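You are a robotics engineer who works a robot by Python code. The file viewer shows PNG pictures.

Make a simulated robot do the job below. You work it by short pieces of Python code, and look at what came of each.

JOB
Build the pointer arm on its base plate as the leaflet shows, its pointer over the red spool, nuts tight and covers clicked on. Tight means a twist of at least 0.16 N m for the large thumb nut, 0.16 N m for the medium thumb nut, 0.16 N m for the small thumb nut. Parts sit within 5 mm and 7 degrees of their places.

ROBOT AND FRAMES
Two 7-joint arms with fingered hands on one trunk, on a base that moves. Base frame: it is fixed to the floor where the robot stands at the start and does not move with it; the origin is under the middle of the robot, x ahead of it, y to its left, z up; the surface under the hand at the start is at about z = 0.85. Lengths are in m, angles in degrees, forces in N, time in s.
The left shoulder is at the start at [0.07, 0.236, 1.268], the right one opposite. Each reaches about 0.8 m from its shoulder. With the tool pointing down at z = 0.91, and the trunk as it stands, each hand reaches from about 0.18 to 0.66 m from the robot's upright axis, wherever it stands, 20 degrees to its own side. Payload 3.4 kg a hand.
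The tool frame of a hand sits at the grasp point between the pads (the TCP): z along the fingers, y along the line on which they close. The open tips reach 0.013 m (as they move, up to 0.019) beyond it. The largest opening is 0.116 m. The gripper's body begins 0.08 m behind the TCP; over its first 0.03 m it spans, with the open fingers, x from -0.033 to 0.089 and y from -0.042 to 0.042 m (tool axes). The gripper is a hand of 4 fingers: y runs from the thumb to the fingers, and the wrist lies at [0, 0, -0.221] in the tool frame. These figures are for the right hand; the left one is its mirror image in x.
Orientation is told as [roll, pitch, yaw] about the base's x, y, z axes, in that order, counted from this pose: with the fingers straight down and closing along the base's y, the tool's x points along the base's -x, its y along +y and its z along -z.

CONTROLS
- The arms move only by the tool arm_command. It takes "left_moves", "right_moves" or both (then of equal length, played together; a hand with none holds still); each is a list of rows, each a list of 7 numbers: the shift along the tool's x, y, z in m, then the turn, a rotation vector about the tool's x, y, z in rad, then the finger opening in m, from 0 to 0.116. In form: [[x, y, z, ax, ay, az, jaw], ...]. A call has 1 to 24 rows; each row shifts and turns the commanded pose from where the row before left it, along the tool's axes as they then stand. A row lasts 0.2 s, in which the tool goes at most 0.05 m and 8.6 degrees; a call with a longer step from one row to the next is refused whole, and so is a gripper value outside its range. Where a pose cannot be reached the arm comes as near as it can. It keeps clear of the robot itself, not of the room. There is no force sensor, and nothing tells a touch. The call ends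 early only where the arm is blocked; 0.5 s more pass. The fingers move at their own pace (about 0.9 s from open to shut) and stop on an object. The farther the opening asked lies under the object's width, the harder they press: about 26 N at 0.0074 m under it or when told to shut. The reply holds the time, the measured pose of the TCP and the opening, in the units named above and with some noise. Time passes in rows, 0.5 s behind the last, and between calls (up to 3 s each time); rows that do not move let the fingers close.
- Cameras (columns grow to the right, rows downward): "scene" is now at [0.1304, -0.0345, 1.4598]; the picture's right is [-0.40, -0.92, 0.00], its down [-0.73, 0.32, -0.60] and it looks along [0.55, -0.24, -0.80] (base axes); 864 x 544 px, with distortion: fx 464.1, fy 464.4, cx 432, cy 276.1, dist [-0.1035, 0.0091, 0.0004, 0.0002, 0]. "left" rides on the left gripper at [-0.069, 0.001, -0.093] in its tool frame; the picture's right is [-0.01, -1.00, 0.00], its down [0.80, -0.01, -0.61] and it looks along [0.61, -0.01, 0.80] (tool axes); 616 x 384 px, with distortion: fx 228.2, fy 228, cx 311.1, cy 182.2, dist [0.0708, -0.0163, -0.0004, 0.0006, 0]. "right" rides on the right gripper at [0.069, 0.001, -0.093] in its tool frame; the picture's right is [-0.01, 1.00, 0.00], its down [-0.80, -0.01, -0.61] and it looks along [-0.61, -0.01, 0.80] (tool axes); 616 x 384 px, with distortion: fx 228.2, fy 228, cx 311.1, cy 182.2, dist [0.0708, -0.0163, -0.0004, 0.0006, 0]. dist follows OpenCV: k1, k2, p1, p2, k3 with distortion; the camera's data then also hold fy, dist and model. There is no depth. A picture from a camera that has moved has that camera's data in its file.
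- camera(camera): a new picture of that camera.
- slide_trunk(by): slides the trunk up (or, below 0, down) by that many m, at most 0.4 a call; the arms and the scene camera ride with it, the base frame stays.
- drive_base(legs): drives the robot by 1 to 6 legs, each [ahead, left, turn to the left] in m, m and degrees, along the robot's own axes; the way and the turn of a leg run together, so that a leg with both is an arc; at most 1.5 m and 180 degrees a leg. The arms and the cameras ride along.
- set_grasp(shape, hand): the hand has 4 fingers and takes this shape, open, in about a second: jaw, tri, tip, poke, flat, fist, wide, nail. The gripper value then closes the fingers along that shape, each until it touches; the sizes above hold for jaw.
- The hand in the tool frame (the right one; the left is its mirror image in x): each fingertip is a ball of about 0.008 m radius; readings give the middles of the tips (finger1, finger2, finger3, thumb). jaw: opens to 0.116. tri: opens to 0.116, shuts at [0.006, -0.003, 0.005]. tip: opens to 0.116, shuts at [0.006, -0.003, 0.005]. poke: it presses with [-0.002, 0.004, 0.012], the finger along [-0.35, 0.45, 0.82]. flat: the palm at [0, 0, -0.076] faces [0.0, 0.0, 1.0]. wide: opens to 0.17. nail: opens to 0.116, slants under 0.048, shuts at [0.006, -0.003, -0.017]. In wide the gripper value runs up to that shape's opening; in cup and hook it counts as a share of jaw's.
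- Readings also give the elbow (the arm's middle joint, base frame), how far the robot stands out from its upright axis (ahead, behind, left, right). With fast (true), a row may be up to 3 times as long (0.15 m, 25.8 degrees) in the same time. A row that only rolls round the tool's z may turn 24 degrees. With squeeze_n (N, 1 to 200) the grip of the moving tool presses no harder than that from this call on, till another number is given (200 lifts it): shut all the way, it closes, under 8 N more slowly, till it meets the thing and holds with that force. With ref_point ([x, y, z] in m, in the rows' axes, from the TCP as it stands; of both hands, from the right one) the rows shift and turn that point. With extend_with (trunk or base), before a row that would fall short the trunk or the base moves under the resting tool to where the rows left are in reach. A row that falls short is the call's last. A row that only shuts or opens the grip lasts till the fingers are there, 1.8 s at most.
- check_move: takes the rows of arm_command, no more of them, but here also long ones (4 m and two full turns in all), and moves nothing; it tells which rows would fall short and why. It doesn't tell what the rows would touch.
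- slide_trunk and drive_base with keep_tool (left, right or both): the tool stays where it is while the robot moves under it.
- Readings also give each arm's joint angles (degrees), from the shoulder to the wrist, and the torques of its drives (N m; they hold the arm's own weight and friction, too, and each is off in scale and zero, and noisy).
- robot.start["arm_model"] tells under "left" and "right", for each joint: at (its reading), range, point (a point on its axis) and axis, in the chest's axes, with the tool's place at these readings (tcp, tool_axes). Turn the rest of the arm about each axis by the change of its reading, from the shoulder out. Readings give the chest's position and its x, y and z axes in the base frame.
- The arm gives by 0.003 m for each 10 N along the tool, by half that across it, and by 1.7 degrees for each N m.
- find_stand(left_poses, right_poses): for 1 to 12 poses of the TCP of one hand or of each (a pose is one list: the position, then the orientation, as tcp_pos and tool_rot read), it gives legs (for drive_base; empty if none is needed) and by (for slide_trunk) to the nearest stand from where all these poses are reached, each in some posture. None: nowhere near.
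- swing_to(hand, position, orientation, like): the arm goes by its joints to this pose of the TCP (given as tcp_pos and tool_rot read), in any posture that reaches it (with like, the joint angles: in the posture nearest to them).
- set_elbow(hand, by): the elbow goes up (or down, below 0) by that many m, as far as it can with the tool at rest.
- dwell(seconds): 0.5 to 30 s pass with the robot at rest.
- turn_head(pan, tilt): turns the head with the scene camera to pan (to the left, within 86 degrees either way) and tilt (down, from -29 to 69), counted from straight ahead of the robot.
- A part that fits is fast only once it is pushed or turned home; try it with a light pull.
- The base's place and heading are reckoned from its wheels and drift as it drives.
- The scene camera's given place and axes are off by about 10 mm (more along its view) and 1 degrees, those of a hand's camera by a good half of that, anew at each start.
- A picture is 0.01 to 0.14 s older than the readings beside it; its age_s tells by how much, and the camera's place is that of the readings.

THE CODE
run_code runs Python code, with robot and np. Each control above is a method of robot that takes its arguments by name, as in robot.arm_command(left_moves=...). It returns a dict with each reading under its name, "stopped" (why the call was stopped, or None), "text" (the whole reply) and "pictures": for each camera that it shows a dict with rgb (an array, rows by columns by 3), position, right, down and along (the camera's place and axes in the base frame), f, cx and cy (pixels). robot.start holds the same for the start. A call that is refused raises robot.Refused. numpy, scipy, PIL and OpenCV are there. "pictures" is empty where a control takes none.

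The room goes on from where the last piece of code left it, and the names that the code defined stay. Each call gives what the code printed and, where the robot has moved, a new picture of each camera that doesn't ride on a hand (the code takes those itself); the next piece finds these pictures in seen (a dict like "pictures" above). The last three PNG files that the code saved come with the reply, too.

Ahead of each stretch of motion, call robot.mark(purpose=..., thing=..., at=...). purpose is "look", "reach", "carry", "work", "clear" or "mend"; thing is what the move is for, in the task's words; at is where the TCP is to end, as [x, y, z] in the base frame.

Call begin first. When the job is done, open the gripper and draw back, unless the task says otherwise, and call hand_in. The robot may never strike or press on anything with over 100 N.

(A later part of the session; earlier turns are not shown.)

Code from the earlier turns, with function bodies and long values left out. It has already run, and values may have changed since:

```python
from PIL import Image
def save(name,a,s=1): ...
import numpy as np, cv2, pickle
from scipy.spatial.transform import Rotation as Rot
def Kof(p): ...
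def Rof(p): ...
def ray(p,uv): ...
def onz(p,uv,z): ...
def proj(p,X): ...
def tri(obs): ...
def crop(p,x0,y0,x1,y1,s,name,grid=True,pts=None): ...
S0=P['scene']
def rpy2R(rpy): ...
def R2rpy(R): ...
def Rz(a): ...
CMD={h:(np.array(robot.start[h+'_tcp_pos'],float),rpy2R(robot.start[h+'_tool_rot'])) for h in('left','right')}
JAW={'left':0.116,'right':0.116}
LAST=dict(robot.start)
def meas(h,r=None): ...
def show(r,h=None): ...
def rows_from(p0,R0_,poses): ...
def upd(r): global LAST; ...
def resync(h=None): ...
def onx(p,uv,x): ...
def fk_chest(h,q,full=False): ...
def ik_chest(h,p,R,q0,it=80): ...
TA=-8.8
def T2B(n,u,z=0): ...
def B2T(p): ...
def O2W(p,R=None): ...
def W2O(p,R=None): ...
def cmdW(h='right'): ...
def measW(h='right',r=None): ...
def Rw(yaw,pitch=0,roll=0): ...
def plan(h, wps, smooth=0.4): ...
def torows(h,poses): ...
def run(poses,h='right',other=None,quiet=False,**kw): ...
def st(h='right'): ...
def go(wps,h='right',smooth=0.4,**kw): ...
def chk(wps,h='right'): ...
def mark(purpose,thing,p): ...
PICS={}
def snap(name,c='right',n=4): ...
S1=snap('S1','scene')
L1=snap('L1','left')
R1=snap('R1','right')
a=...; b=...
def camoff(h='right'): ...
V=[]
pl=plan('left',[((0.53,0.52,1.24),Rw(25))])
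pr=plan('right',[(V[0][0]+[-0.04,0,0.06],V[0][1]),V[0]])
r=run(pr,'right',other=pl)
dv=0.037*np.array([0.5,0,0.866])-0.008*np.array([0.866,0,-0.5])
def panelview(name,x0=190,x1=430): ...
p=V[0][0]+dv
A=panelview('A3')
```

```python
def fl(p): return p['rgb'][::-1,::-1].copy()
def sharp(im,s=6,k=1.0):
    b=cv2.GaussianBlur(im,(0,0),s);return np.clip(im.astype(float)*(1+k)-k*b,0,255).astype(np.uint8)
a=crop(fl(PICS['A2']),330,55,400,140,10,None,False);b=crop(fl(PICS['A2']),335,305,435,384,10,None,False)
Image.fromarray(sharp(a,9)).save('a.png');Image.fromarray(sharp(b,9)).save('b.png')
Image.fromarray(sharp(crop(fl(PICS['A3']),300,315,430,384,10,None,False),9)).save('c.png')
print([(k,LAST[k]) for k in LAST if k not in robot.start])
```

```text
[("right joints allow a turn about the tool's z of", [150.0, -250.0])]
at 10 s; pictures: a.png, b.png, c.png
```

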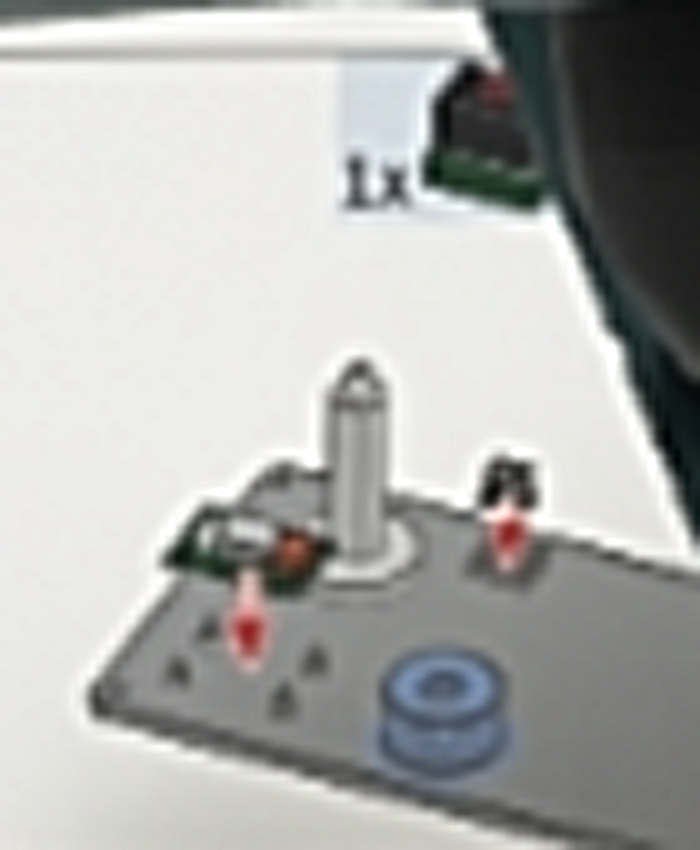

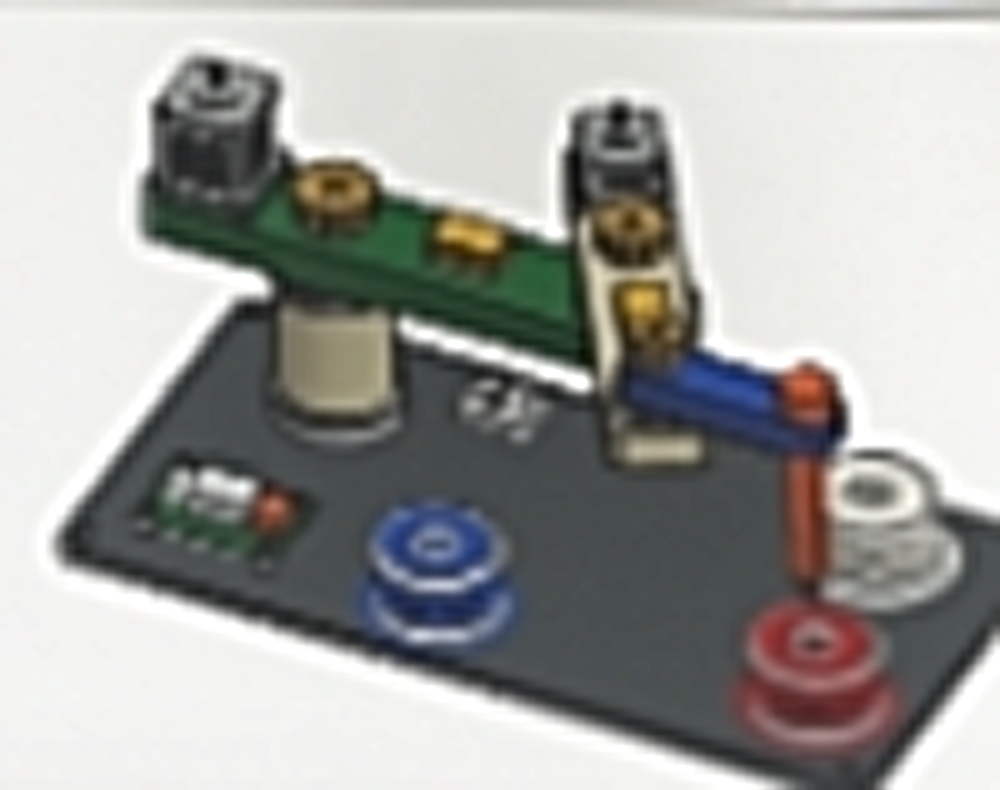

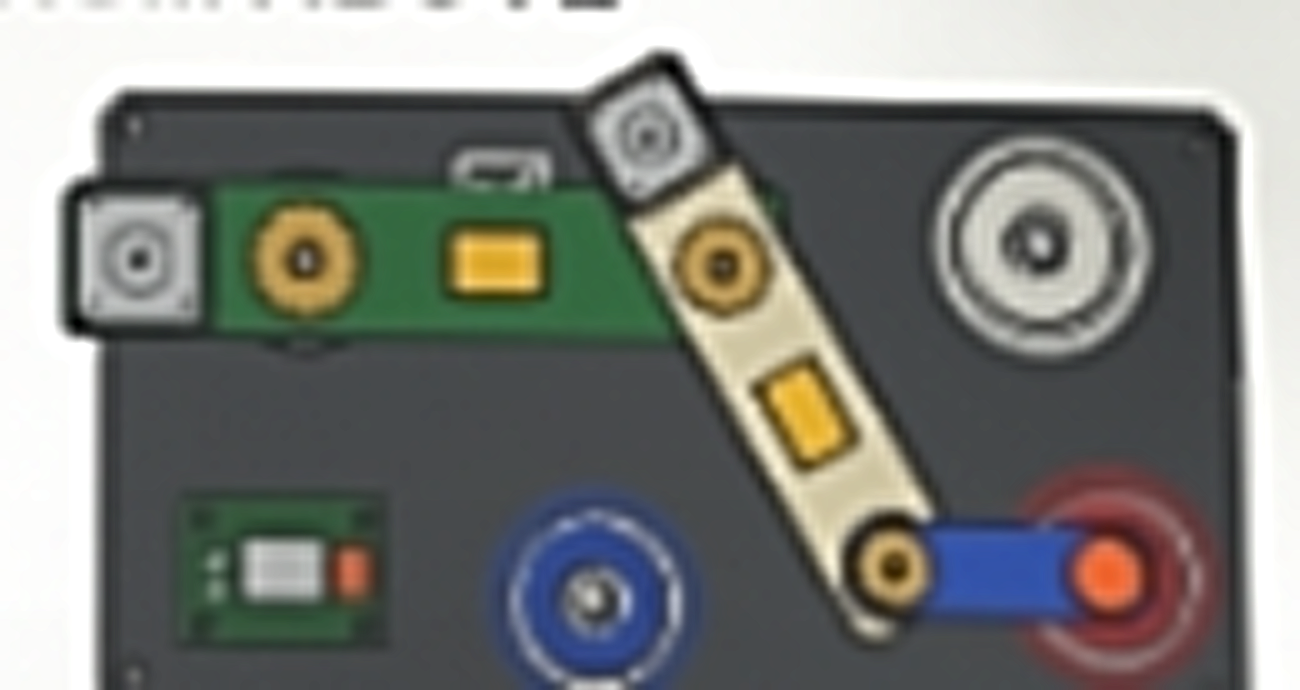

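```python
from scipy.ndimage import map_coordinates, gaussian_filter
import copy,time
snap('S2','scene');snap('L2','left')
# ---- parameters ----
PAR={};PRI={}
def setp(n,v,sd=None,mu=None):
    PAR[n]=np.atleast_1d(np.array(v,float)).copy()
    PRI[n]=(PAR[n].copy() if mu is None else np.atleast_1d(np.array(mu,float)),np.ones(len(PAR[n]))*(1e3 if sd is None else np.array(sd,float)))
setp('cal_right',np.zeros(6),[.005]*3+[.01]*3);setp('cal_left',np.zeros(6),[.005]*3+[.01]*3);setp('cal_scene',np.zeros(6),[.01,.01,.02]+[.02]*3)
setp('fr0',[0,0,-TA],[.01,.01,1]);setp('fr1',[0,0,-TA],[1e-6,1e-6,1e-4])
def rv(w):
    th=np.linalg.norm(w);K=np.array([[0,-w[2],w[1]],[w[2],0,-w[0]],[-w[1],w[0],0]])
    return np.eye(3)+K if th<1e-9 else np.eye(3)+np.sin(th)/th*K+(1-np.cos(th))/th**2*K@K
def rz(a):
    c,s=np.cos(np.radians(a)),np.sin(np.radians(a));return np.array([[c,-s,0],[s,c,0],[0,0,1.]])
def vpose(v,Pm=None):
    Pm=Pm or PAR;p=PICS[v];C=Rof(p).T;o=np.array(p['position'])
    c=Pm['cal_'+p['cam']];o=o+C@c[:3];C=C@rv(c[3:])
    if 'v_'+v in Pm: c=Pm['v_'+v];o=o+c[:3];C=rv(c[3:])@C
    f=Pm['fr%d'%p['fid']];A=rz(f[2])
    return A@o+np.array([f[0],f[1],0]),A@C
def pj(v,X,pose=None):
    p=PICS[v];o,C=pose or vpose(v);Xc=(np.reshape(X,(-1,3))-o)@C
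    x=Xc[:,0]/Xc[:,2];y=Xc[:,1]/Xc[:,2];k1,k2,p1,p2,_=p['dist'];r2=x*x+y*y;f=1+k1*r2+k2*r2*r2
    uv=np.c_[p['f']*(x*f+2*p1*x*y+p2*(r2+2*x*x))+p['cx'],p['fy']*(y*f+p1*(r2+2*y*y)+2*p2*x*y)+p['cy']]
    bad=(Xc[:,2]<0.01)|(r2>3.2);uv[bad]=-1000
    return uv
def vw(v):
    o,C=vpose(v);q=dict(PICS[v]);q['position']=o;q['right'],q['down'],q['along']=C.T;return q
def oz(v,uv,z): return onz(vw(v),uv,z)
def trw(obs): return tri([(vw(v),uv) for v,uv in obs])
# ---- curves: name -> (fn(Pm,t)->Nx3, deps) ; observations per view ----
CUR={};OBS={}
def circle(name,cfn,deps):
    def f(Pm,t):
        x,y,z,r=cfn(Pm);a=2*np.pi*t;return np.c_[x+r*np.cos(a),y+r*np.sin(a),np.full(len(t),z)]
    CUR[name]=(f,deps,None)
def poly(name,vfn,deps,n,closed=True):
    def f(Pm,t):
        Vv=np.array(vfn(Pm));s=t*n;i=np.minimum(s.astype(int),n-1);fr=(s-i)[:,None];return Vv[i]*(1-fr)+Vv[(i+1)%len(Vv)]*fr
    CUR[name]=(f,deps,n)
def see(v,name,rng=None,pol=None,sr=None,w=1.0): OBS[(v,name)]=dict(rng=rng,pol=pol,sr=sr,w=w,m=None)
MASK={}
def imgf(v):
    p=PICS[v]
    if 'flt' not in p: p['flt']=gaussian_filter(p['rgb'].astype(np.float32),(0.5,0.5,0))
    return p['flt']
def measure(v,name,sr=3,minlen=1.3):
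    o=OBS[(v,name)];f,deps,n=CUR[name];pose=vpose(v);sr=min(sr,o['sr'] or 99)
    t=np.linspace(0,1,241)[:-1]+1/480;uv=pj(v,f(PAR,t),pose)
    L=np.minimum(np.linalg.norm(np.diff(uv,axis=0),axis=1),10).sum();N=int(np.clip(L/1.5,16,120));t=(np.arange(N)+.5)/N
    if o['rng'] is not None:
        k=np.zeros(N,bool)
        for a,b in o['rng']:
            if n is None:k|=((t*360-a)%360)<=((b-a)%360)
            else:k|=(t*n>=a)&(t*n<=b)
        t=t[k]
    if n is not None and len(t):
        i=np.floor(t*n);u0=pj(v,f(PAR,(i+1e-6)/n),pose);u1=pj(v,f(PAR,(i+1-1e-6)/n),pose);u=pj(v,f(PAR,t),pose)
        t=t[(np.linalg.norm(u-u0,axis=1)>minlen)&(np.linalg.norm(u-u1,axis=1)>minlen)]
    if len(t)==0:o['m']=None;return
    uv=pj(v,f(PAR,t),pose);tg=pj(v,f(PAR,t+1e-5),pose)-uv;tg/=np.linalg.norm(tg,axis=1)[:,None]+1e-12;nr=np.c_[-tg[:,1],tg[:,0]] # ccw curve seen from above: nr points outward
    im=imgf(v);H,Wd=im.shape[:2];ok=(uv[:,0]>3)&(uv[:,0]<Wd-4)&(uv[:,1]>3)&(uv[:,1]<H-4)
    if v in MASK:
        ii=np.clip(uv.round().astype(int),0,[Wd-1,H-1]);ok&=~MASK[v][ii[:,1],ii[:,0]]
    t,uv,nr=t[ok],uv[ok],nr[ok]
    if len(t)==0:o['m']=None;return
    s=np.arange(-sr-.5,sr+.51,0.25);Q=uv[:,None,:]+s[None,:,None]*nr[:,None,:]
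    pr=np.stack([map_coordinates(im[:,:,c],[Q[...,1],Q[...,0]],order=3,mode='nearest',prefilter=False) for c in range(3)],-1)
    g=pr[:,4:]-pr[:,:-4];s=s[2:-2]
    pol=o['pol']
    G=np.linalg.norm(g,axis=2) if pol is None else (g.sum(2)*pol/1.732 if np.isscalar(pol) else g@(np.array(pol)/np.linalg.norm(pol)))
    pk=(G[:,1:-1]>=G[:,:-2])&(G[:,1:-1]>=G[:,2:]);sc=np.where(pk,G[:,1:-1]*np.exp(-.5*(s[1:-1]/(sr*.9))**2),-1)
    k=sc.argmax(1)+1;i=np.arange(len(t));a,b,c=G[i,k-1],G[i,k],G[i,k+1];ok=(sc.max(1)>0)&(b>o.get('thr',3))
    d=s[k]+0.25*0.5*(a-c)/np.minimum(a-2*b+c,-1e-9)
    o['m']=(t[ok],(uv+d[:,None]*nr)[ok],nr[ok]) if ok.any() else None
PTS={} # name -> {view:uv}; position PAR['pt_'+name] or fn
PFN={}
def solve(free,keys=None,pts=(),srs=(3,2,1.5),sig=0.35,verbose=True,its=4):
    keys=list(OBS) if keys is None else list(keys);free=list(dict.fromkeys(free))
    for sr in srs:
        if sr:
            for v,n in keys: measure(v,n,sr)
        terms=[]
        for v,n in keys:
            o=OBS[(v,n)]
            if o['m'] is None: continue
            def fn(pose,v=v,n=n,o=o):
                t,q,nr=o['m'];return ((pj(v,CUR[n][0](PAR,t),pose)-q)*nr).sum(1)
            terms.append((v,n,set(CUR[n][1]),fn,o['w']))
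        for n in pts:
            for v,q in PTS[n].items():
                def fn(pose,v=v,n=n,q=q): return (pj(v,PFN[n][0](PAR) if n in PFN else PAR['pt_'+n],pose)[0]-q[:2])
                terms.append((v,'pt',set(PFN[n][1]) if n in PFN else {'pt_'+n},fn,q[2] if len(q)>2 else 1.0))
        vdep={v:{'cal_'+PICS[v]['cam'],'fr%d'%PICS[v]['fid'],'v_'+v} for v in set(t[0] for t in terms)}
        idx={};c=0
        for n in free: idx[n]=slice(c,c+len(PAR[n]));c+=len(PAR[n])
        for it in range(its):
            poses={v:vpose(v) for v in vdep};r0=[t[3](poses[t[0]]) for t in terms];off=np.r_[0,np.cumsum([len(r) for r in r0])]
            J=np.zeros((off[-1],c))
            for n in free:
                aff=[i for i,t in enumerate(terms) if n in t[2] or n in vdep[t[0]]];av=[v for v in vdep if n in vdep[v]]
                for k in range(len(PAR[n])):
                    e=1e-6;PAR[n][k]+=e;ps=dict(poses)
                    for v in av: ps[v]=vpose(v)
                    for i in aff:J[off[i]:off[i+1],idx[n].start+k]=(terms[i][3](ps[terms[i][0]])-r0[i])/e
                    PAR[n][k]-=e
            r=np.concatenate(r0);w=np.concatenate([np.full(len(x),t[4]*min(1,np.sqrt(20/len(x)))) for x,t in zip(r0,terms)])
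            ks=max(0.45,(sr or 1.5)*0.3) if it else max(2,sr or 2)*2
            w=w/sig/np.sqrt(1+(r/ks)**2);w[np.abs(r)>200]=0
            H=(J*w[:,None]**2).T@J;g=(J*w[:,None]**2).T@r
            for n in free:
                mu,sd=PRI[n];H[idx[n],idx[n]]+=np.diag(1/sd**2);g[idx[n]]+=(PAR[n]-mu)/sd**2
            D=1/np.sqrt(np.diag(H));Cv=np.linalg.inv(H*D*D[:,None])*D*D[:,None];dx=-Cv@g
            for n in free:PAR[n]+=dx[idx[n]]
    global SD,RES
    SD={n:np.sqrt(np.diag(Cv))[idx[n]] for n in free}
    poses={v:vpose(v) for v in vdep};RES={}
    for t in terms:RES.setdefault((t[0],t[1]),[]).append(t[3](poses[t[0]]))
    RES={k:np.concatenate(x) for k,x in RES.items()}
    if verbose:
        print('med|r|',{v:round(float(np.median(np.abs(np.concatenate([x for k,x in RES.items() if k[0]==v])))),2) for v in sorted(vdep)})
        for n in free:
            if not n.startswith(('pt_','v_')) : print(n,PAR[n].round(5),'sd',SD[n].round(5))
def over(v,box=None,s=5,name=None,names=None,flip=False,meas_=True):
    names=names if names is not None else [n for (vv,n) in OBS if vv==v];t=np.linspace(0,1,121)[:-1]
    U=[pj(v,CUR[n][0](PAR,t)) for n in names]
    if box is None:
        A=np.concatenate(U);A=A[A[:,0]>-500];box=[*(A.min(0)-12),*(A.max(0)+12)]
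    x0,y0=max(0,int(box[0])),max(0,int(box[1]));im=crop(PICS[v],*box,s,None)
    for n,u in zip(names,U):
        for q in u[::1]:
            if q[0]>-500: cv2.circle(im,(int(round((q[0]-x0+.5)*s-.5)),int(round((q[1]-y0+.5)*s-.5))),0,(255,0,255),-1)
        if meas_ and (v,n) in OBS and OBS[(v,n)]['m'] is not None:
            for q in OBS[(v,n)]['m'][1]: cv2.circle(im,(int(round((q[0]-x0+.5)*s-.5)),int(round((q[1]-y0+.5)*s-.5))),1,(0,255,0),-1)
    if name:Image.fromarray(im).save(name)
    return im
def sheet(ims,name,cols=2):
    rows=[]
    for i in range(0,len(ims),cols):
        g=ims[i:i+cols];h=max(x.shape[0] for x in g);rows.append(np.hstack([np.pad(x,((0,h-x.shape[0]),(0,4),(0,0))) for x in g]))
    w=max(x.shape[1] for x in rows);Image.fromarray(np.vstack([np.pad(x,((0,4),(0,w-x.shape[1]),(0,0))) for x in rows])).save(name)
crop(PICS['S1'],430,230,850,490,3.5,'a.png');crop(PICS['R1'],30,0,560,150,3,'b.png');crop(PICS['L1'],160,0,616,215,3,'c.png')
```

```text
at 10 s; pictures: a.png, b.png, c.png
```

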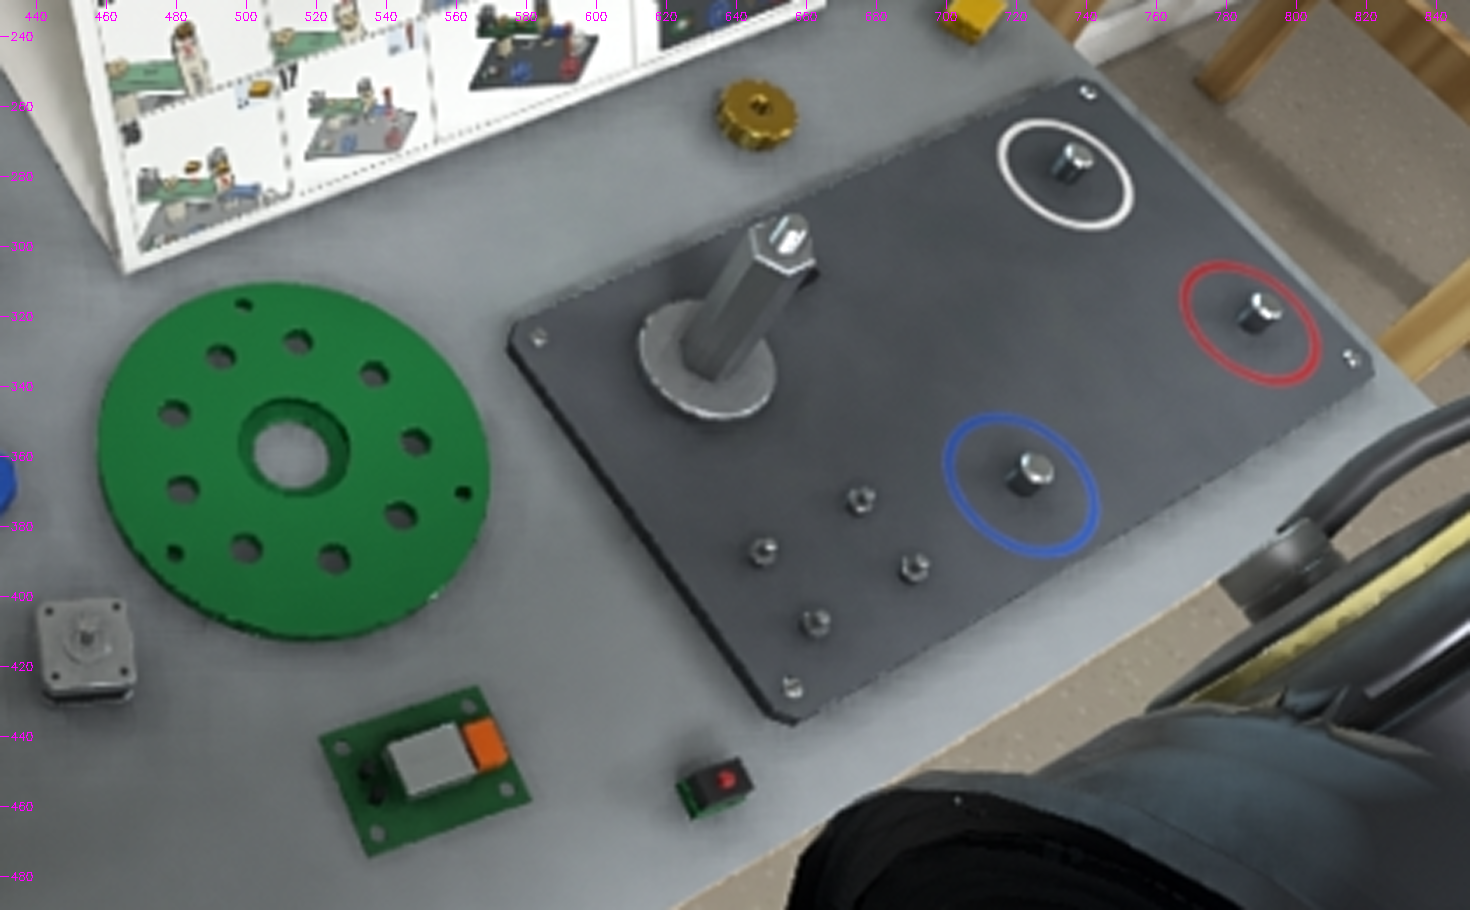

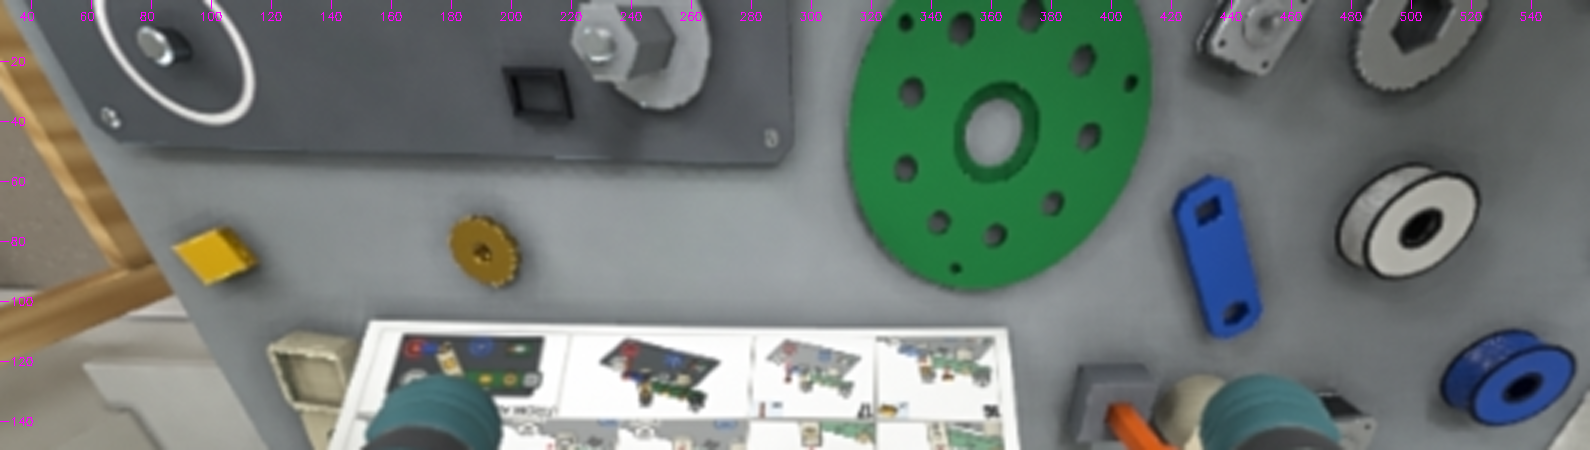

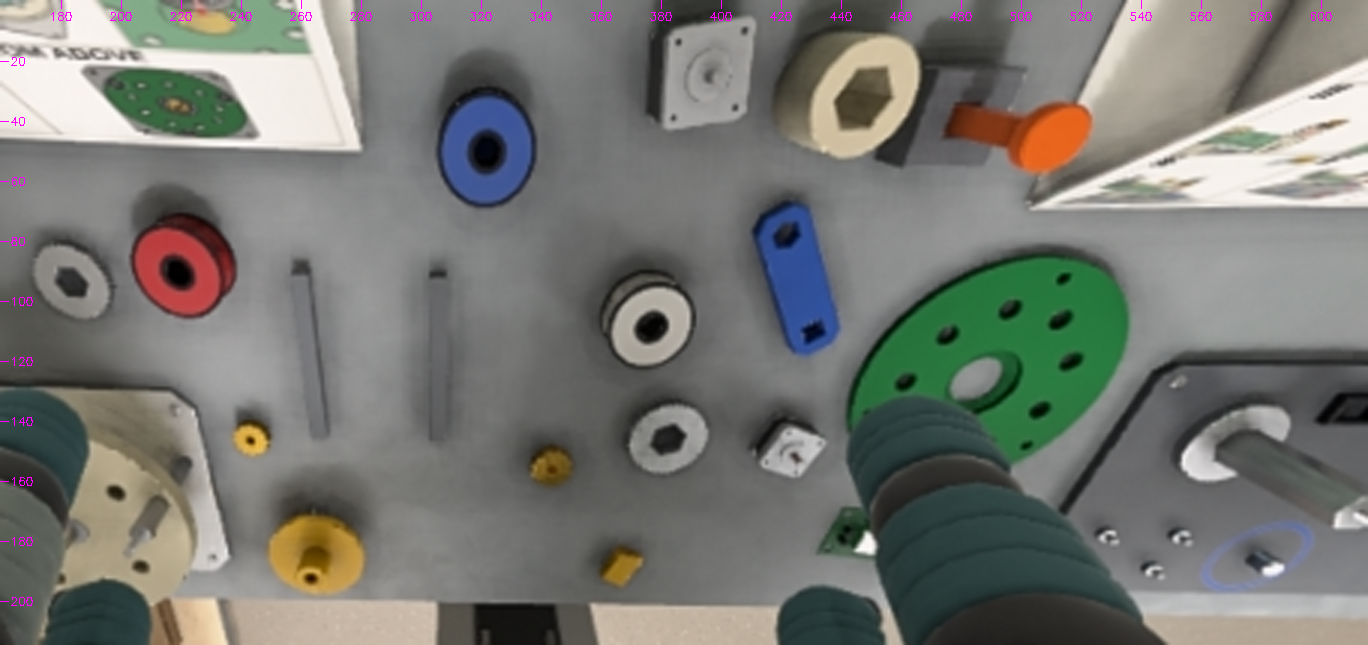

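```python
D=dict(
 wp=dict(S1=(737.5,274.1),R1=(80.2,14.2),R0=(109.8,104.3),S0=(696.5,217)),
 rp=dict(S1=(790.4,317.2),R0=(68.8,35.3),S0=(739.5,256.5)),
 bp=dict(S1=(725.2,363.2),L1=(583.8,188.2),R0=(184.8,50),S0=(663.8,281.5)),
 sBL=dict(S1=(583.2,325.8),R1=(286.5,45.5),L1=(552.2,126.5),R0=(273.8,142.5),S0=(542.8,238.5)),
 sBR=dict(S1=(740.4,256.1),R1=(66.2,38.8),R0=(90.3,114),S0=(705.8,205.5)),
 sFL=dict(S1=(655.8,426.1),R0=(279.3,50),S0=(587.8,320.3),L0=(560,124.5)),
 hA=dict(S1=(498.9,316.4),R1=(348.2,88.8),L1=(513.8,92.2),R0=(318,174.3),S0=(471.3,222.8)),
 hB=dict(S1=(561.8,370.4),R1=(331.5,6.8),L1=(501.5,147.8),R0=(310,126.3),S0=(515.3,267.8),L0=(584,45.5)),
 hC=dict(S1=(479.5,387.5),R1=(406.5,26.8),R0=(362.8,145),S0=(441.5,271)),
 nutL=dict(S1=(646.6,259.5),R1=(190.2,83.5),S0=(614.5,196.8)),
 sw=dict(S1=(636.9,452.1),R0=(311.3,43.8),S0=(564,333.8),L0=(533,129.5)),
 spw=dict(R1=(503.2,75.5),L1=(376.5,108.2),S0=(330.8,252.3),S1=(344,385)),
 spb=dict(R1=(537.2,128.2),L1=(321.8,49.5),S0=(262,224.5),S1=(251,356)),
 spr=dict(L1=(218.5,90.2),R0=(539.5,209.8),S0=(151.3,275.3),S1=(123,447)),
 lh=dict(R1=(441.2,104.2),L1=(421.8,77.2),R0=(385.5,192.8),S0=(371,229),S1=(384,345)),
 ls=dict(R1=(432.5,69.2),L1=(430.5,109.8),R0=(379.8,172),S0=(398,249.3),S1=(421,366)),
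 nutM=dict(L1=(343.2,155.2),S0=(309.5,320.3),S1=(336,484),L0=(380.5,24.5)),
 nutS=dict(L1=(242.8,146.2),R0=(568.5,163.3),S0=(160.5,340.8)),
 pulL=dict(L1=(382.2,145.8),S0=(362.3,298.8),S1=(394,442),L0=(437,15)))
for n,d in D.items():
    PTS[n]={v:np.array([*q,0.7]) for v,q in d.items()};setp('pt_'+n,trw(list(d.items()))[0],0.05)
for v in['S0','L0','R0','S1','L1','R1','A1','A2','A3','S2','L2']:setp('v_'+v,np.zeros(6),[.0004]*3+[.0012]*3)
setp('fr0',[0,0,-TA],[.005,.005,0.5])
CAL=['cal_right','cal_left','cal_scene','fr0']
solve(CAL+['pt_'+n for n in D]+['v_'+v for v in['S0','L0','R0','S1','L1','R1']],keys=[],pts=list(D),srs=(0,0,0))
for n in D:print(n,PAR['pt_'+n],SD['pt_'+n])
```

```text
med|r| {'L0': 0.11, 'L1': 0.09, 'R0': 0.16, 'R1': 0.07, 'S0': 0.08, 'S1': 0.15}
cal_right [-0.0014 -0.0005 -0.0028 -0.0027  0.004  -0.0044] sd [0.0039 0.0037 0.0037 0.0047 0.0058 0.0059]
cal_left [-0.003  -0.0037  0.0029  0.008  -0.0059 -0.003 ] sd [0.0042 0.0039 0.0039 0.0058 0.0058 0.006 ]
cal_scene [ 0.0035 -0.006  -0.0061  0.0092  0.0147  0.015 ] sd [0.0041 0.0044 0.0049 0.0044 0.006  0.0059]
fr0 [ 0.0021 -0.0009  8.9246] sd [0.0024 0.0019 0.1067]
wp [ 0.5825 -0.6625  0.869 ] [0.0049 0.0072 0.0068]
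rp [ 0.4783 -0.6849  0.8654] [0.0053 0.0079 0.0076]
bp [ 0.467  -0.5123  0.8682] [0.0047 0.0059 0.0064]
sBL [ 0.6184 -0.3599  0.8564] [0.004  0.0048 0.0058]
sBR [ 0.6158 -0.7166  0.8549] [0.0051 0.0078 0.0072]
sFL [ 0.4408 -0.3593  0.8549] [0.0045 0.0049 0.0061]
hA [ 0.688  -0.2482  0.8571] [0.0038 0.0043 0.0056]
hB [ 0.5689 -0.2867  0.8561] [0.0039 0.0044 0.0057]
hC [ 0.5956 -0.1646  0.8564] [0.0038 0.0041 0.0056]
nutL [ 0.679  -0.5396  0.861 ] [0.0046 0.0062 0.0067]
sw [ 0.4236 -0.3069  0.8654] [0.0045 0.0047 0.0058]
spw [0.6671 0.0086 0.8782] [0.0037 0.0042 0.0053]
spb [0.7641 0.1189 0.8791] [0.004  0.0047 0.0055]
spr [0.6972 0.308  0.8809] [0.0044 0.0059 0.0059]
lh [ 0.7177 -0.0681  0.861 ] [0.0038 0.0041 0.0055]
ls [ 0.6574 -0.1043  0.8611] [0.0037 0.0041 0.0055]
nutM [0.5508 0.0605 0.8641] [0.004  0.0045 0.0057]
nutS [0.5734 0.2902 0.8642] [0.0045 0.0058 0.0059]
pulL [ 0.5742 -0.0261  0.8569] [0.0039 0.0042 0.0056]
at 10 s; pictures: none, as the robot has not moved
```

```python
# finger mask for the right camera (jaw open)
def fmask(v):
    a=gaussian_filter(PICS[v]['rgb'].astype(float),(1,1,0));m=np.zeros(a.shape[:2],np.uint8)
    pl=np.array([[308,124],[170,122],[150,150],[120,175],[105,210],[105,345],[60,384],[560,384],[520,345],[535,195],[500,150],[460,122],[428,124],[428,185],[410,190],[405,270],[385,325],[235,325],[215,280],[218,185],[198,185],[198,124]])
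    cv2.fillPoly(m,[pl[1:]],1);return m>0
FM=fmask('R1')
for v in['R0','R1','A1','A2','A3']:MASK[v]=FM
# leaflet rectification
BLw=trw([('S1',(466.5,307.5)),('R1',(364.5,109.3)),('L1',(503,69)),('S0',(445.5,214))]);BRw=trw([('S1',(666,233)),('R1',(153,106.5)),('S0',(640,180))]);TLw=trw([('S1',(428,114)),('S0',(425,41)),('R1',(382,268.5))])
print(BLw,BRw,TLw)
o=BLw[0];eu=BRw[0]-o;eu/=np.linalg.norm(eu);ev=TLw[0]-o;ev-=eu*(ev@eu);ev/=np.linalg.norm(ev)
res=0.0006;gu,gv=np.meshgrid(np.arange(0,0.42,res),np.arange(0,0.3,res));G=o+gu[...,None]*eu+gv[...,None]*ev
RE={};
for v in['A1','A2','A3','R1','S1']:
    uv=pj(v,G).reshape(*gu.shape,2).astype(np.float32);im=cv2.remap(PICS[v]['rgb'],uv[...,0],uv[...,1],cv2.INTER_CUBIC)
    ok=cv2.remap((~MASK[v]).astype(np.uint8) if v in MASK else np.ones((544,864),np.uint8),uv[...,0],uv[...,1],cv2.INTER_NEAREST)
    if v=='S1':ok[(uv[...,0]>545)&(uv[...,1]<180)]=0
    RE[v]=(cv2.cvtColor(im,cv2.COLOR_RGB2GRAY).astype(np.float32),ok)
LP=[];hw=22
for ref in['A2','A1','A3']:
    g,ok=RE[ref];okk=cv2.erode(ok,np.ones((2*hw+3,2*hw+3),np.uint8),borderValue=0)
    for c in cv2.goodFeaturesToTrack(cv2.GaussianBlur(g,(0,0),2),25,0.03,40,mask=okk,blockSize=21).reshape(-1,2).astype(int):
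        if any(np.linalg.norm(c-x)<28 for x in [l[1] for l in LP]):continue
        d={ref:np.array([*pj(ref,G[c[1],c[0]])[0],1.5])}
        for v in RE:
            if v==ref:continue
            g2,ok2=RE[v];S=14;y0,x0=c[1]-hw-S,c[0]-hw-S
            if min(x0,y0)<0 or y0+2*(hw+S)+1>g.shape[0] or x0+2*(hw+S)+1>g.shape[1] or ok2[c[1]-hw:c[1]+hw,c[0]-hw:c[0]+hw].min()==0:continue
            T=cv2.GaussianBlur(g,(0,0),0.5 if v[0]=='A' else 2)[c[1]-hw:c[1]+hw+1,c[0]-hw:c[0]+hw+1]
            M=cv2.matchTemplate(g2[y0:y0+2*(hw+S)+1,x0:x0+2*(hw+S)+1],T,cv2.TM_CCOEFF_NORMED);iy,ix=np.unravel_index(M.argmax(),M.shape)
            if M.max()<0.85 or min(ix,iy)==0 or max(ix,iy)==2*S:continue
            sx=.5*(M[iy,ix-1]-M[iy,ix+1])/(M[iy,ix-1]-2*M[iy,ix]+M[iy,ix+1]);sy=.5*(M[iy-1,ix]-M[iy+1,ix])/(M[iy-1,ix]-2*M[iy,ix]+M[iy+1,ix])
            d[v]=np.array([*pj(v,o+eu*res*(c[0]+ix+sx-S)+ev*res*(c[1]+iy+sy-S))[0],1.5])
        if len(d)>=3:
            n='lf%d'%len(LP);LP.append((n,c));PTS[n]=d;setp('pt_'+n,G[c[1],c[0]],0.03)
print(len(LP))
BAV=['S0','L0','R0','S1','L1','R1','A1','A2','A3']
solve(CAL+['pt_'+n for n in PTS]+['v_'+v for v in BAV],keys=[],pts=list(PTS),srs=(0,0))
for v in BAV:print(v,PAR['v_'+v]*1000)
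print(PAR['pt_sBL'],SD['pt_sBL'])
def tcp_of(v,h='right'):
    # TCP pose in W for a hand picture (from its camera pose, nominal mount)
    p=PICS[v];C=Rof(p).T;R=C@MOUNT[1].T;t=np.array(p['position'])-R@MOUNT[0]
    if 'v_'+v in PAR:c=PAR['v_'+v];R=rv(c[3:])@R;t=np.array(p['position'])+c[:3]-R@MOUNT[0]
    f=PAR['fr%d'%p['fid']];A=rz(f[2]);return A@t+np.array([f[0],f[1],0]),A@R
ms=[]
for v in['R0','R1','A1','A2','A3']:
    t,R=meas('right',PICS[v]['read']);ms.append((R.T@(PICS[v]['position']-t),R.T@Rof(PICS[v]).T));print(ms[-1][0],ms[-1][1].ravel())
MOUNT=(np.mean([m[0] for m in ms],0),Rot.from_matrix([m[1] for m in ms]).mean().as_matrix())
t,R=tcp_of('A3');pts=[]
for f in PICS['A3']['read']['right_fingertips']:
    c=t+R@np.array(f);d=c-vpose('A3')[0];d/=np.linalg.norm(d);a=np.cross(d,[0,0,1]);a/=np.linalg.norm(a);b=np.cross(d,a)
    pts+=list(pj('A3',[c+0.008*(a*np.cos(x)+b*np.sin(x)) for x in np.linspace(0,6.28,40)]))
crop(PICS['A3'],130,110,490,240,4,'a.png',pts=pts)
```

```text
(array([ 0.7274, -0.211 ,  0.8524]), [array([-0.2, -0.3]), array([-0. , -0.7]), array([-0.1, -0.3]), array([ 0.1, -0.4])]) (array([ 0.7264, -0.6354,  0.8435]), [array([-0.7, -0.7]), array([-0.4, -0.7]), array([0.2, 0.1])]) (array([ 0.8779, -0.2131,  1.1127]), [array([ 0.2, -0.1]), array([-0.3, -0.5]), array([-0.2, -0.7])])
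29
med|r| {'A1': 0.03, 'A2': 0.03, 'A3': 0.01, 'L0': 0.14, 'L1': 0.1, 'R0': 0.18, 'R1': 0.05, 'S0': 0.08, 'S1': 0.06}
cal_right [-0.0011 -0.0009 -0.0036 -0.001   0.0003 -0.0073] sd [0.0029 0.0019 0.0021 0.003  0.0016 0.0023]
cal_left [-0.0037 -0.004   0.0036  0.0067 -0.0036 -0.0005] sd [0.0031 0.0028 0.0022 0.0053 0.0033 0.003 ]
cal_scene [ 0.0044 -0.0043 -0.0076  0.0106  0.0159  0.0126] sd [0.0029 0.0028 0.0027 0.0031 0.0023 0.0026]
fr0 [ 0.0015 -0.0012  8.9631] sd [0.0011 0.0013 0.0852]
S0 [ 0.0293 -0.0269 -0.1369 -0.2096  0.3611 -0.1578]
L0 [-0.0251 -0.0023  0.0329 -0.2116  0.2003  0.0099]
R0 [ 0.0039  0.0201  0.1571  0.5584 -0.4271  0.1451]
S1 [-0.0256  0.0231  0.1434  0.116  -0.4116  0.0872]
L1 [ 0.035   0.021  -0.0668  0.2093 -0.3329 -0.0369]
R1 [-0.0241 -0.0934 -0.0837 -0.0604  0.0235 -0.1395]
A1 [ 0.1232  0.0157 -0.4067  0.3359  0.4707  0.1994]
A2 [-0.3286 -0.0906  0.6101 -0.6139 -0.0194 -0.7052]
A3 [ 0.2269  0.1396 -0.2623 -0.1976  0.0271  0.3663]
[ 0.617  -0.3618  0.8567] [0.0023 0.003  0.0026]
[ 0.0692  0.0008 -0.0932] [-0.0068 -0.7935 -0.6086  1.     -0.0049 -0.0047  0.0007 -0.6086  0.7935]
[ 0.068   0.0018 -0.0943] [-0.0078 -0.7938 -0.6081  1.     -0.0076 -0.0029 -0.0023 -0.6081  0.7938]
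[ 0.0689  0.0021 -0.0931] [-0.0101 -0.7932 -0.6088  0.9999 -0.0078 -0.0065  0.0004 -0.6089  0.7933]
[ 0.0701  0.002  -0.0915] [-0.0103 -0.7941 -0.6077  0.9999 -0.0083 -0.0062 -0.0001 -0.6078  0.7941]
[ 0.0693  0.0007 -0.0929] [-0.0103 -0.7939 -0.6079  0.9999 -0.0079 -0.0067  0.0005 -0.608   0.794 ]
at 10 s; pictures: a.png
```

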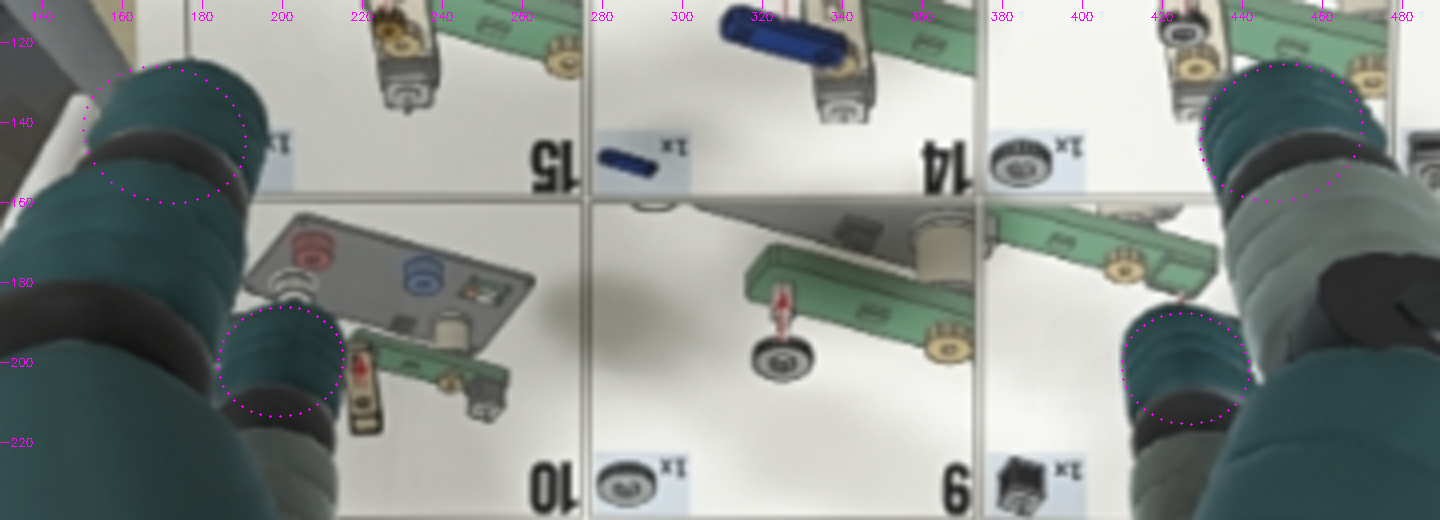

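```python
bak=copy.deepcopy(PAR)
for v in BAV:PAR['v_'+v][:]=0
solve(CAL+['pt_'+n for n in PTS],keys=[],pts=list(PTS),srs=(0,0))
for v in['A1','A2','A3','R1']:print(v,np.sqrt(np.mean(RES[(v,'pt')]**2)))
PAR.update(bak);solve(CAL+['pt_'+n for n in PTS]+['v_'+v for v in BAV],keys=[],pts=list(PTS),srs=(0,),verbose=False)
for v in['A1','A2','A3','R1']:print(v,np.sqrt(np.mean(RES[(v,'pt')]**2)))
for v in['R0','R1','A1','A2','A3']:
    rd=PICS[v]['read'];cp=np.array(rd['chest position']);ca=np.array(rd['chest axes']).T
    p,R=fk_chest('right',rd['right_joint angles']);print(v,'cam-derived',W2O(tcp_of(v)[0]) if v!='R0' else '', 'read',rd['right_tcp_pos'],'fk',cp+ca@p,'chest',cp,ca[:,2])
for n in D:print(n,PAR['pt_'+n])
```

```text
med|r| {'A1': 0.11, 'A2': 0.14, 'A3': 0.06, 'L0': 0.29, 'L1': 0.09, 'R0': 0.37, 'R1': 0.07, 'S0': 0.12, 'S1': 0.1}
cal_right [-0.001  -0.002  -0.0039 -0.0015  0.0003 -0.0067] sd [0.0028 0.0012 0.0012 0.0021 0.0004 0.0003]
cal_left [-0.0039 -0.0041  0.0039  0.006  -0.004   0.0003] sd [0.003  0.0023 0.0017 0.0045 0.0024 0.0022]
cal_scene [ 0.0049 -0.0073 -0.0075  0.0056  0.0155  0.0128] sd [0.0027 0.0019 0.0017 0.0021 0.0014 0.0008]
fr0 [ 0.0014 -0.0018  8.9946] sd [0.0007 0.0008 0.0649]
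A1 0.12664075655992707
A2 0.41559252326347756
A3 0.08993225974943833
R1 0.13520116209667712
A1 0.04795816089225478
A2 0.05055116150893657
A3 0.027651999099606025
R1 0.1429093785116982
R0 cam-derived  read [0.3864, -0.3678, 1.2154] fk [ 0.3828 -0.368   1.2182] chest [ 0.0032 -0.0021  1.2697] [ 0.0025 -0.0011  1.    ]
R1 cam-derived [ 0.5765 -0.4122  1.2163] read [0.5753, -0.4125, 1.2151] fk [ 0.5734 -0.4114  1.2168] chest [0.254  0.008  1.2681] [ 0.0017 -0.0014  1.    ]
A1 cam-derived [ 0.6781 -0.3888  0.9861] read [0.6778, -0.3893, 0.9863] fk [ 0.6757 -0.3875  0.9878] chest [0.2542 0.0102 1.2677] [ 0.0019 -0.0001  1.    ]
A2 cam-derived [ 0.6764 -0.4819  1.0212] read [0.677, -0.4822, 1.0224] fk [ 0.6738 -0.4801  1.023 ] chest [0.2539 0.0099 1.2677] [ 0.0017 -0.0004  1.    ]
A3 cam-derived [ 0.655  -0.622   1.0218] read [0.6551, -0.6213, 1.0223] fk [ 0.6531 -0.6211  1.0228] chest [0.2542 0.008  1.2666] [ 0.0017 -0.0007  1.    ]
wp [ 0.5811 -0.664   0.871 ]
rp [ 0.4772 -0.6875  0.8666]
bp [ 0.4655 -0.5143  0.8692]
sBL [ 0.617  -0.3618  0.8567]
sBR [ 0.6144 -0.7181  0.8572]
sFL [ 0.4392 -0.3614  0.8552]
hA [ 0.6867 -0.2499  0.8568]
hB [ 0.5674 -0.2885  0.8561]
hC [ 0.5941 -0.1663  0.8558]
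nutL [ 0.6776 -0.5413  0.8623]
sw [ 0.4219 -0.3089  0.8654]
spw [0.6658 0.0073 0.8765]
spb [0.7633 0.1181 0.8768]
spr [0.6961 0.3081 0.8777]
lh [ 0.7166 -0.0695  0.8597]
ls [ 0.6561 -0.1058  0.86  ]
nutM [0.5493 0.0593 0.8621]
nutS [0.5719 0.29   0.861 ]
pulL [ 0.5727 -0.0276  0.8555]
at 10 s; pictures: none, as the robot has not moved
```

```python
def run(poses,h='right',other=None,quiet=False,**kw):
    global OKRUN
    OKRUN=True;oh='left' if h=='right' else 'right'
    if other is not None:
        n=max(len(poses),len(other));poses=poses+[poses[-1]]*(n-len(poses));other=other+[other[-1]]*(n-len(other))
    nch=int(np.ceil(len(poses)/24));sz=int(np.ceil(len(poses)/nch))
    for i in range(0,len(poses),sz):
        ch=poses[i:i+sz];a={h+'_moves':torows(h,ch)}
        if other is not None: a[oh+'_moves']=torows(oh,other[i:i+sz])
        r=upd(robot.arm_command(**a,**kw))
        CMD[h]=W2O(ch[-1][0],ch[-1][1]);JAW[h]=ch[-1][2]
        if other is not None:
            o=other[i:i+sz][-1];CMD[oh]=W2O(o[0],o[1]);JAW[oh]=o[2]
        ex=[k for k in r if k not in robot.start and 'joints allow' not in k]
        if ex: print('NOTE',[(k,r[k]) for k in ex])
        if r['stopped'] or any('out of reach' in k for k in ex):
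            print('STOPPED',r['stopped']);resync();OKRUN=False;break
    if not quiet: st(h)
    return r
_snap=snap
def snap(name,c='right',n=5):
    p=_snap(name,c,n);p['cmd']=copy.deepcopy(CMD);setp('v_'+name,np.zeros(6),[.0005]*3+[.0012]*3)
    for k in [k for k in OBS if k[0]==name]:del OBS[k]
    return p
def up(name,s=2,fn='r.png'): save(fn,PICS[name]['rgb'],s)
pw=PAR['pt_spw'].copy();hov=np.array([pw[0],pw[1],0.94])
wps=[((0.655,-0.33,1.06),Rw(18,-10),0.1),((0.655,-0.04,1.03),Rw(54),0.075),(hov,Rw(60),0.072,0.15)]
chk(wps+[((pw[0],pw[1],0.869),None),((pw[0],pw[1],1.0),None),((0.52,-0.3,1.03),Rw(15)),((0.58,-0.66,0.95),Rw(-30)),((0.58,-0.66,0.875),None)])
mark('reach','white spool',(pw[0],pw[1],0.869))
go(wps);snap('w1');up('w1')
```

```text
40 rows: right hand would fall short: row 7, 8, 9, 10, 11 (row 7: joint 1, 2 at its end (1 is at the shoulder); short by 0.042 m and 4.0 degrees; another posture of the arm reaches the last pose; with extend_with the robot looks for a place from which the rows are in reach)
NOTE [('right hand out of reach, approached as far as the arm can', 'row 13 (row 13: joint 1, 2 at its end (1 is at the shoulder); short by 0.016 m and 2.0 degrees)')]
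STOPPED None
right t=12.8 W [ 0.6551 -0.0505  1.0258] [-0.2 -0.7 52.8] err mm [0. 0. 0.] deg [0. 0. 0.] op 0.0759 q [-66.3, 146.6, 60.6, 114.5, -78.1, 67.5, 111.0] tq [10.33, -0.41, 6.02, -1.79, 0.01, 0.02, 0.03] chest z 1.27
at 13 s; pictures: scene, r.png
```

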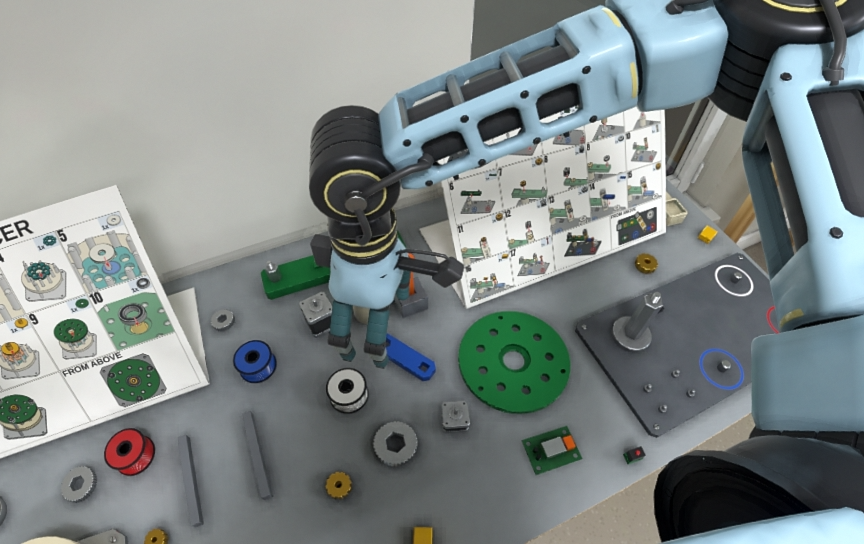

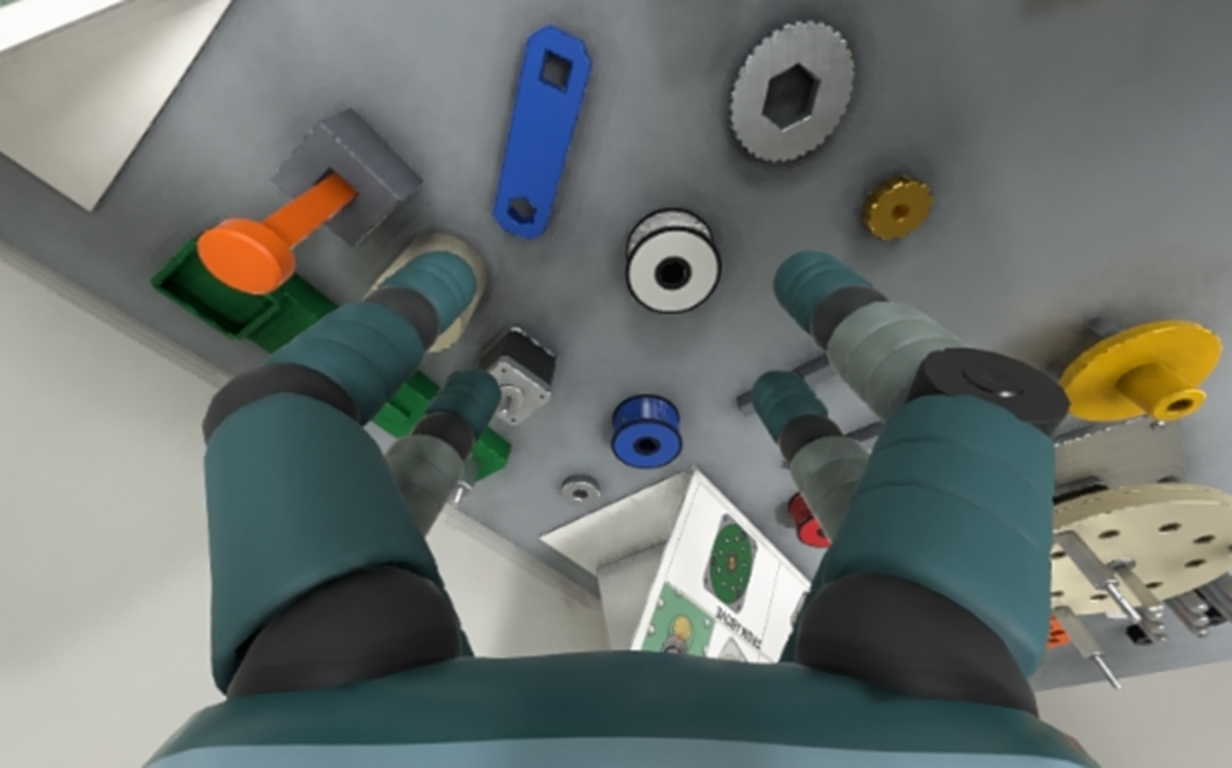

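```python
def chestW():
    return O2W(np.array(LAST['chest position']),np.array(LAST['chest axes']).T)
def ikW(p,R,q0,h='right',it=80,ch=None):
    cp,cR=ch or chestW();return ik_chest(h,cR.T@(np.array(p)-cp),cR.T@R,q0,it)
def fkW(q,h='right',ch=None):
    cp,cR=ch or chestW();p,R,pts,ax=fk_chest(h,q,True);return cp+cR@p,cR@R,cp+pts@cR.T
def jpath(q0,q1):
    p0=fkW(q0)[0];p1=fkW(q1)[0]
    for s in np.linspace(0,1,9):
        p,R,pts=fkW(np.array(q0)*(1-s)+np.array(q1)*s);d=p1-p0;tt=np.clip((p-p0)@d/max(d@d,1e-9),0,1)
        print('  ',p.round(3),'z',R[:,2].round(2),'elbow',pts[3].round(2),'dev',round(np.linalg.norm(p-p0-tt*d),3))
q0=np.array(LAST['right_joint angles'])
for seed in([100,20,-110,100,-80,70,110],[70,10,-70,90,-80,90,110]):
    q1,e=ikW((0.66,0,1.02),Rw(60),seed);print(q1.round(0),e);jpath(q0,q1)
for nm,p,yaw in[('spw',(0.666,0.007,0.869),60),('pw',(0.58,-0.66,0.875),-30),('pb',(0.465,-0.51,0.875),-30),('post',(0.575,-0.42,0.95),0),('post',(0.575,-0.42,1.02),0),('elb',(0.575,-0.56,1.0),0),('pcb',(0.47,-0.21,0.86),0),('sw',(0.42,-0.31,0.86),0)]:
    q,e=ikW(p,Rw(yaw),[40,45,-40,100,-60,90,100]);print(nm,q.round(0),round(e,4),fkW(q)[2][3].round(2))
```

```text
[  96.   28. -102.  106.  -87.   80.  108.] 1.2433738995203952e-16
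   [ 0.652 -0.048  1.026] z [ 0.01  0.01 -1.  ] elbow [ 0.54 -0.31  1.36] dev 0.0
   [ 0.707 -0.21   1.068] z [ 0.12 -0.13 -0.98] elbow [ 0.47 -0.38  1.39] dev 0.175
   [ 0.695 -0.324  1.086] z [ 0.14 -0.11 -0.98] elbow [ 0.4  -0.42  1.38] dev 0.286
   [ 0.67  -0.361  1.06 ] z [ 0.14  0.04 -0.99] elbow [ 0.35 -0.45  1.32] dev 0.315
   [ 0.667 -0.315  1.018] z [ 0.12  0.26 -0.96] elbow [ 0.35 -0.46  1.25] dev 0.267
   [ 0.68  -0.213  1.   ] z [ 0.05  0.44 -0.9 ] elbow [ 0.39 -0.44  1.2 ] dev 0.169
   [ 0.681 -0.099  1.008] z [-0.06  0.47 -0.88] elbow [ 0.46 -0.4   1.19] dev 0.061
   [ 0.664 -0.018  1.019] z [-0.11  0.32 -0.94] elbow [ 0.53 -0.35  1.22] dev 0.008
   [ 0.66 -0.    1.02] z [ 0.  0. -1.] elbow [ 0.57 -0.29  1.29] dev 0.0
[  94.   28. -100.  106.  -88.   81.  108.] 2.562990217992987e-16
   [ 0.652 -0.048  1.026] z [ 0.01  0.01 -1.  ] elbow [ 0.54 -0.31  1.36] dev 0.0
   [ 0.706 -0.209  1.068] z [ 0.12 -0.13 -0.98] elbow [ 0.47 -0.38  1.39] dev 0.175
   [ 0.695 -0.325  1.086] z [ 0.14 -0.12 -0.98] elbow [ 0.4  -0.42  1.38] dev 0.286
   [ 0.669 -0.362  1.06 ] z [ 0.13  0.03 -0.99] elbow [ 0.35 -0.45  1.33] dev 0.316
   [ 0.665 -0.319  1.018] z [ 0.12  0.25 -0.96] elbow [ 0.35 -0.46  1.26] dev 0.271
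   [ 0.678 -0.219  0.998] z [ 0.05  0.42 -0.91] elbow [ 0.39 -0.44  1.2 ] dev 0.175
   [ 0.68  -0.106  1.005] z [-0.06  0.46 -0.89] elbow [ 0.46 -0.4   1.18] dev 0.067
   [ 0.665 -0.023  1.017] z [-0.11  0.31 -0.94] elbow [ 0.53 -0.35  1.22] dev 0.01
   [ 0.66 -0.    1.02] z [ 0.  0. -1.] elbow [ 0.57 -0.29  1.29] dev 0.0
spw [  70.   23.  -98.   93. -110.   76.  104.] 0.0 [ 0.56 -0.27  1.18]
pw [ 36.  70. -47.  31. -91.  72.  75.] 0.0 [ 0.4  -0.43  1.19]
pb [ -4. 115. -61. 105. -62.  26. 102.] 0.0 [ 0.34 -0.44  1.36]
post [ 11. 108. -42. 114. -84.  56. 103.] 0.0 [ 0.32 -0.45  1.34]
post [ 21. 115. -42. 117. -76.  63. 100.] 0.0 [ 0.3  -0.44  1.37]
elb [ 13. 109. -43.  87. -67.  64.  72.] 0.0 [ 0.32 -0.45  1.34]
pcb [  -5.   80.  -44.  142. -137.   70.  154.] 0.0 [ 0.33 -0.45  1.2 ]
sw [  32.  107.  -93.  141. -135.   44.  143.] 0.0 [ 0.29 -0.45  1.31]
at 13 s; pictures: none, as the robot has not moved
```

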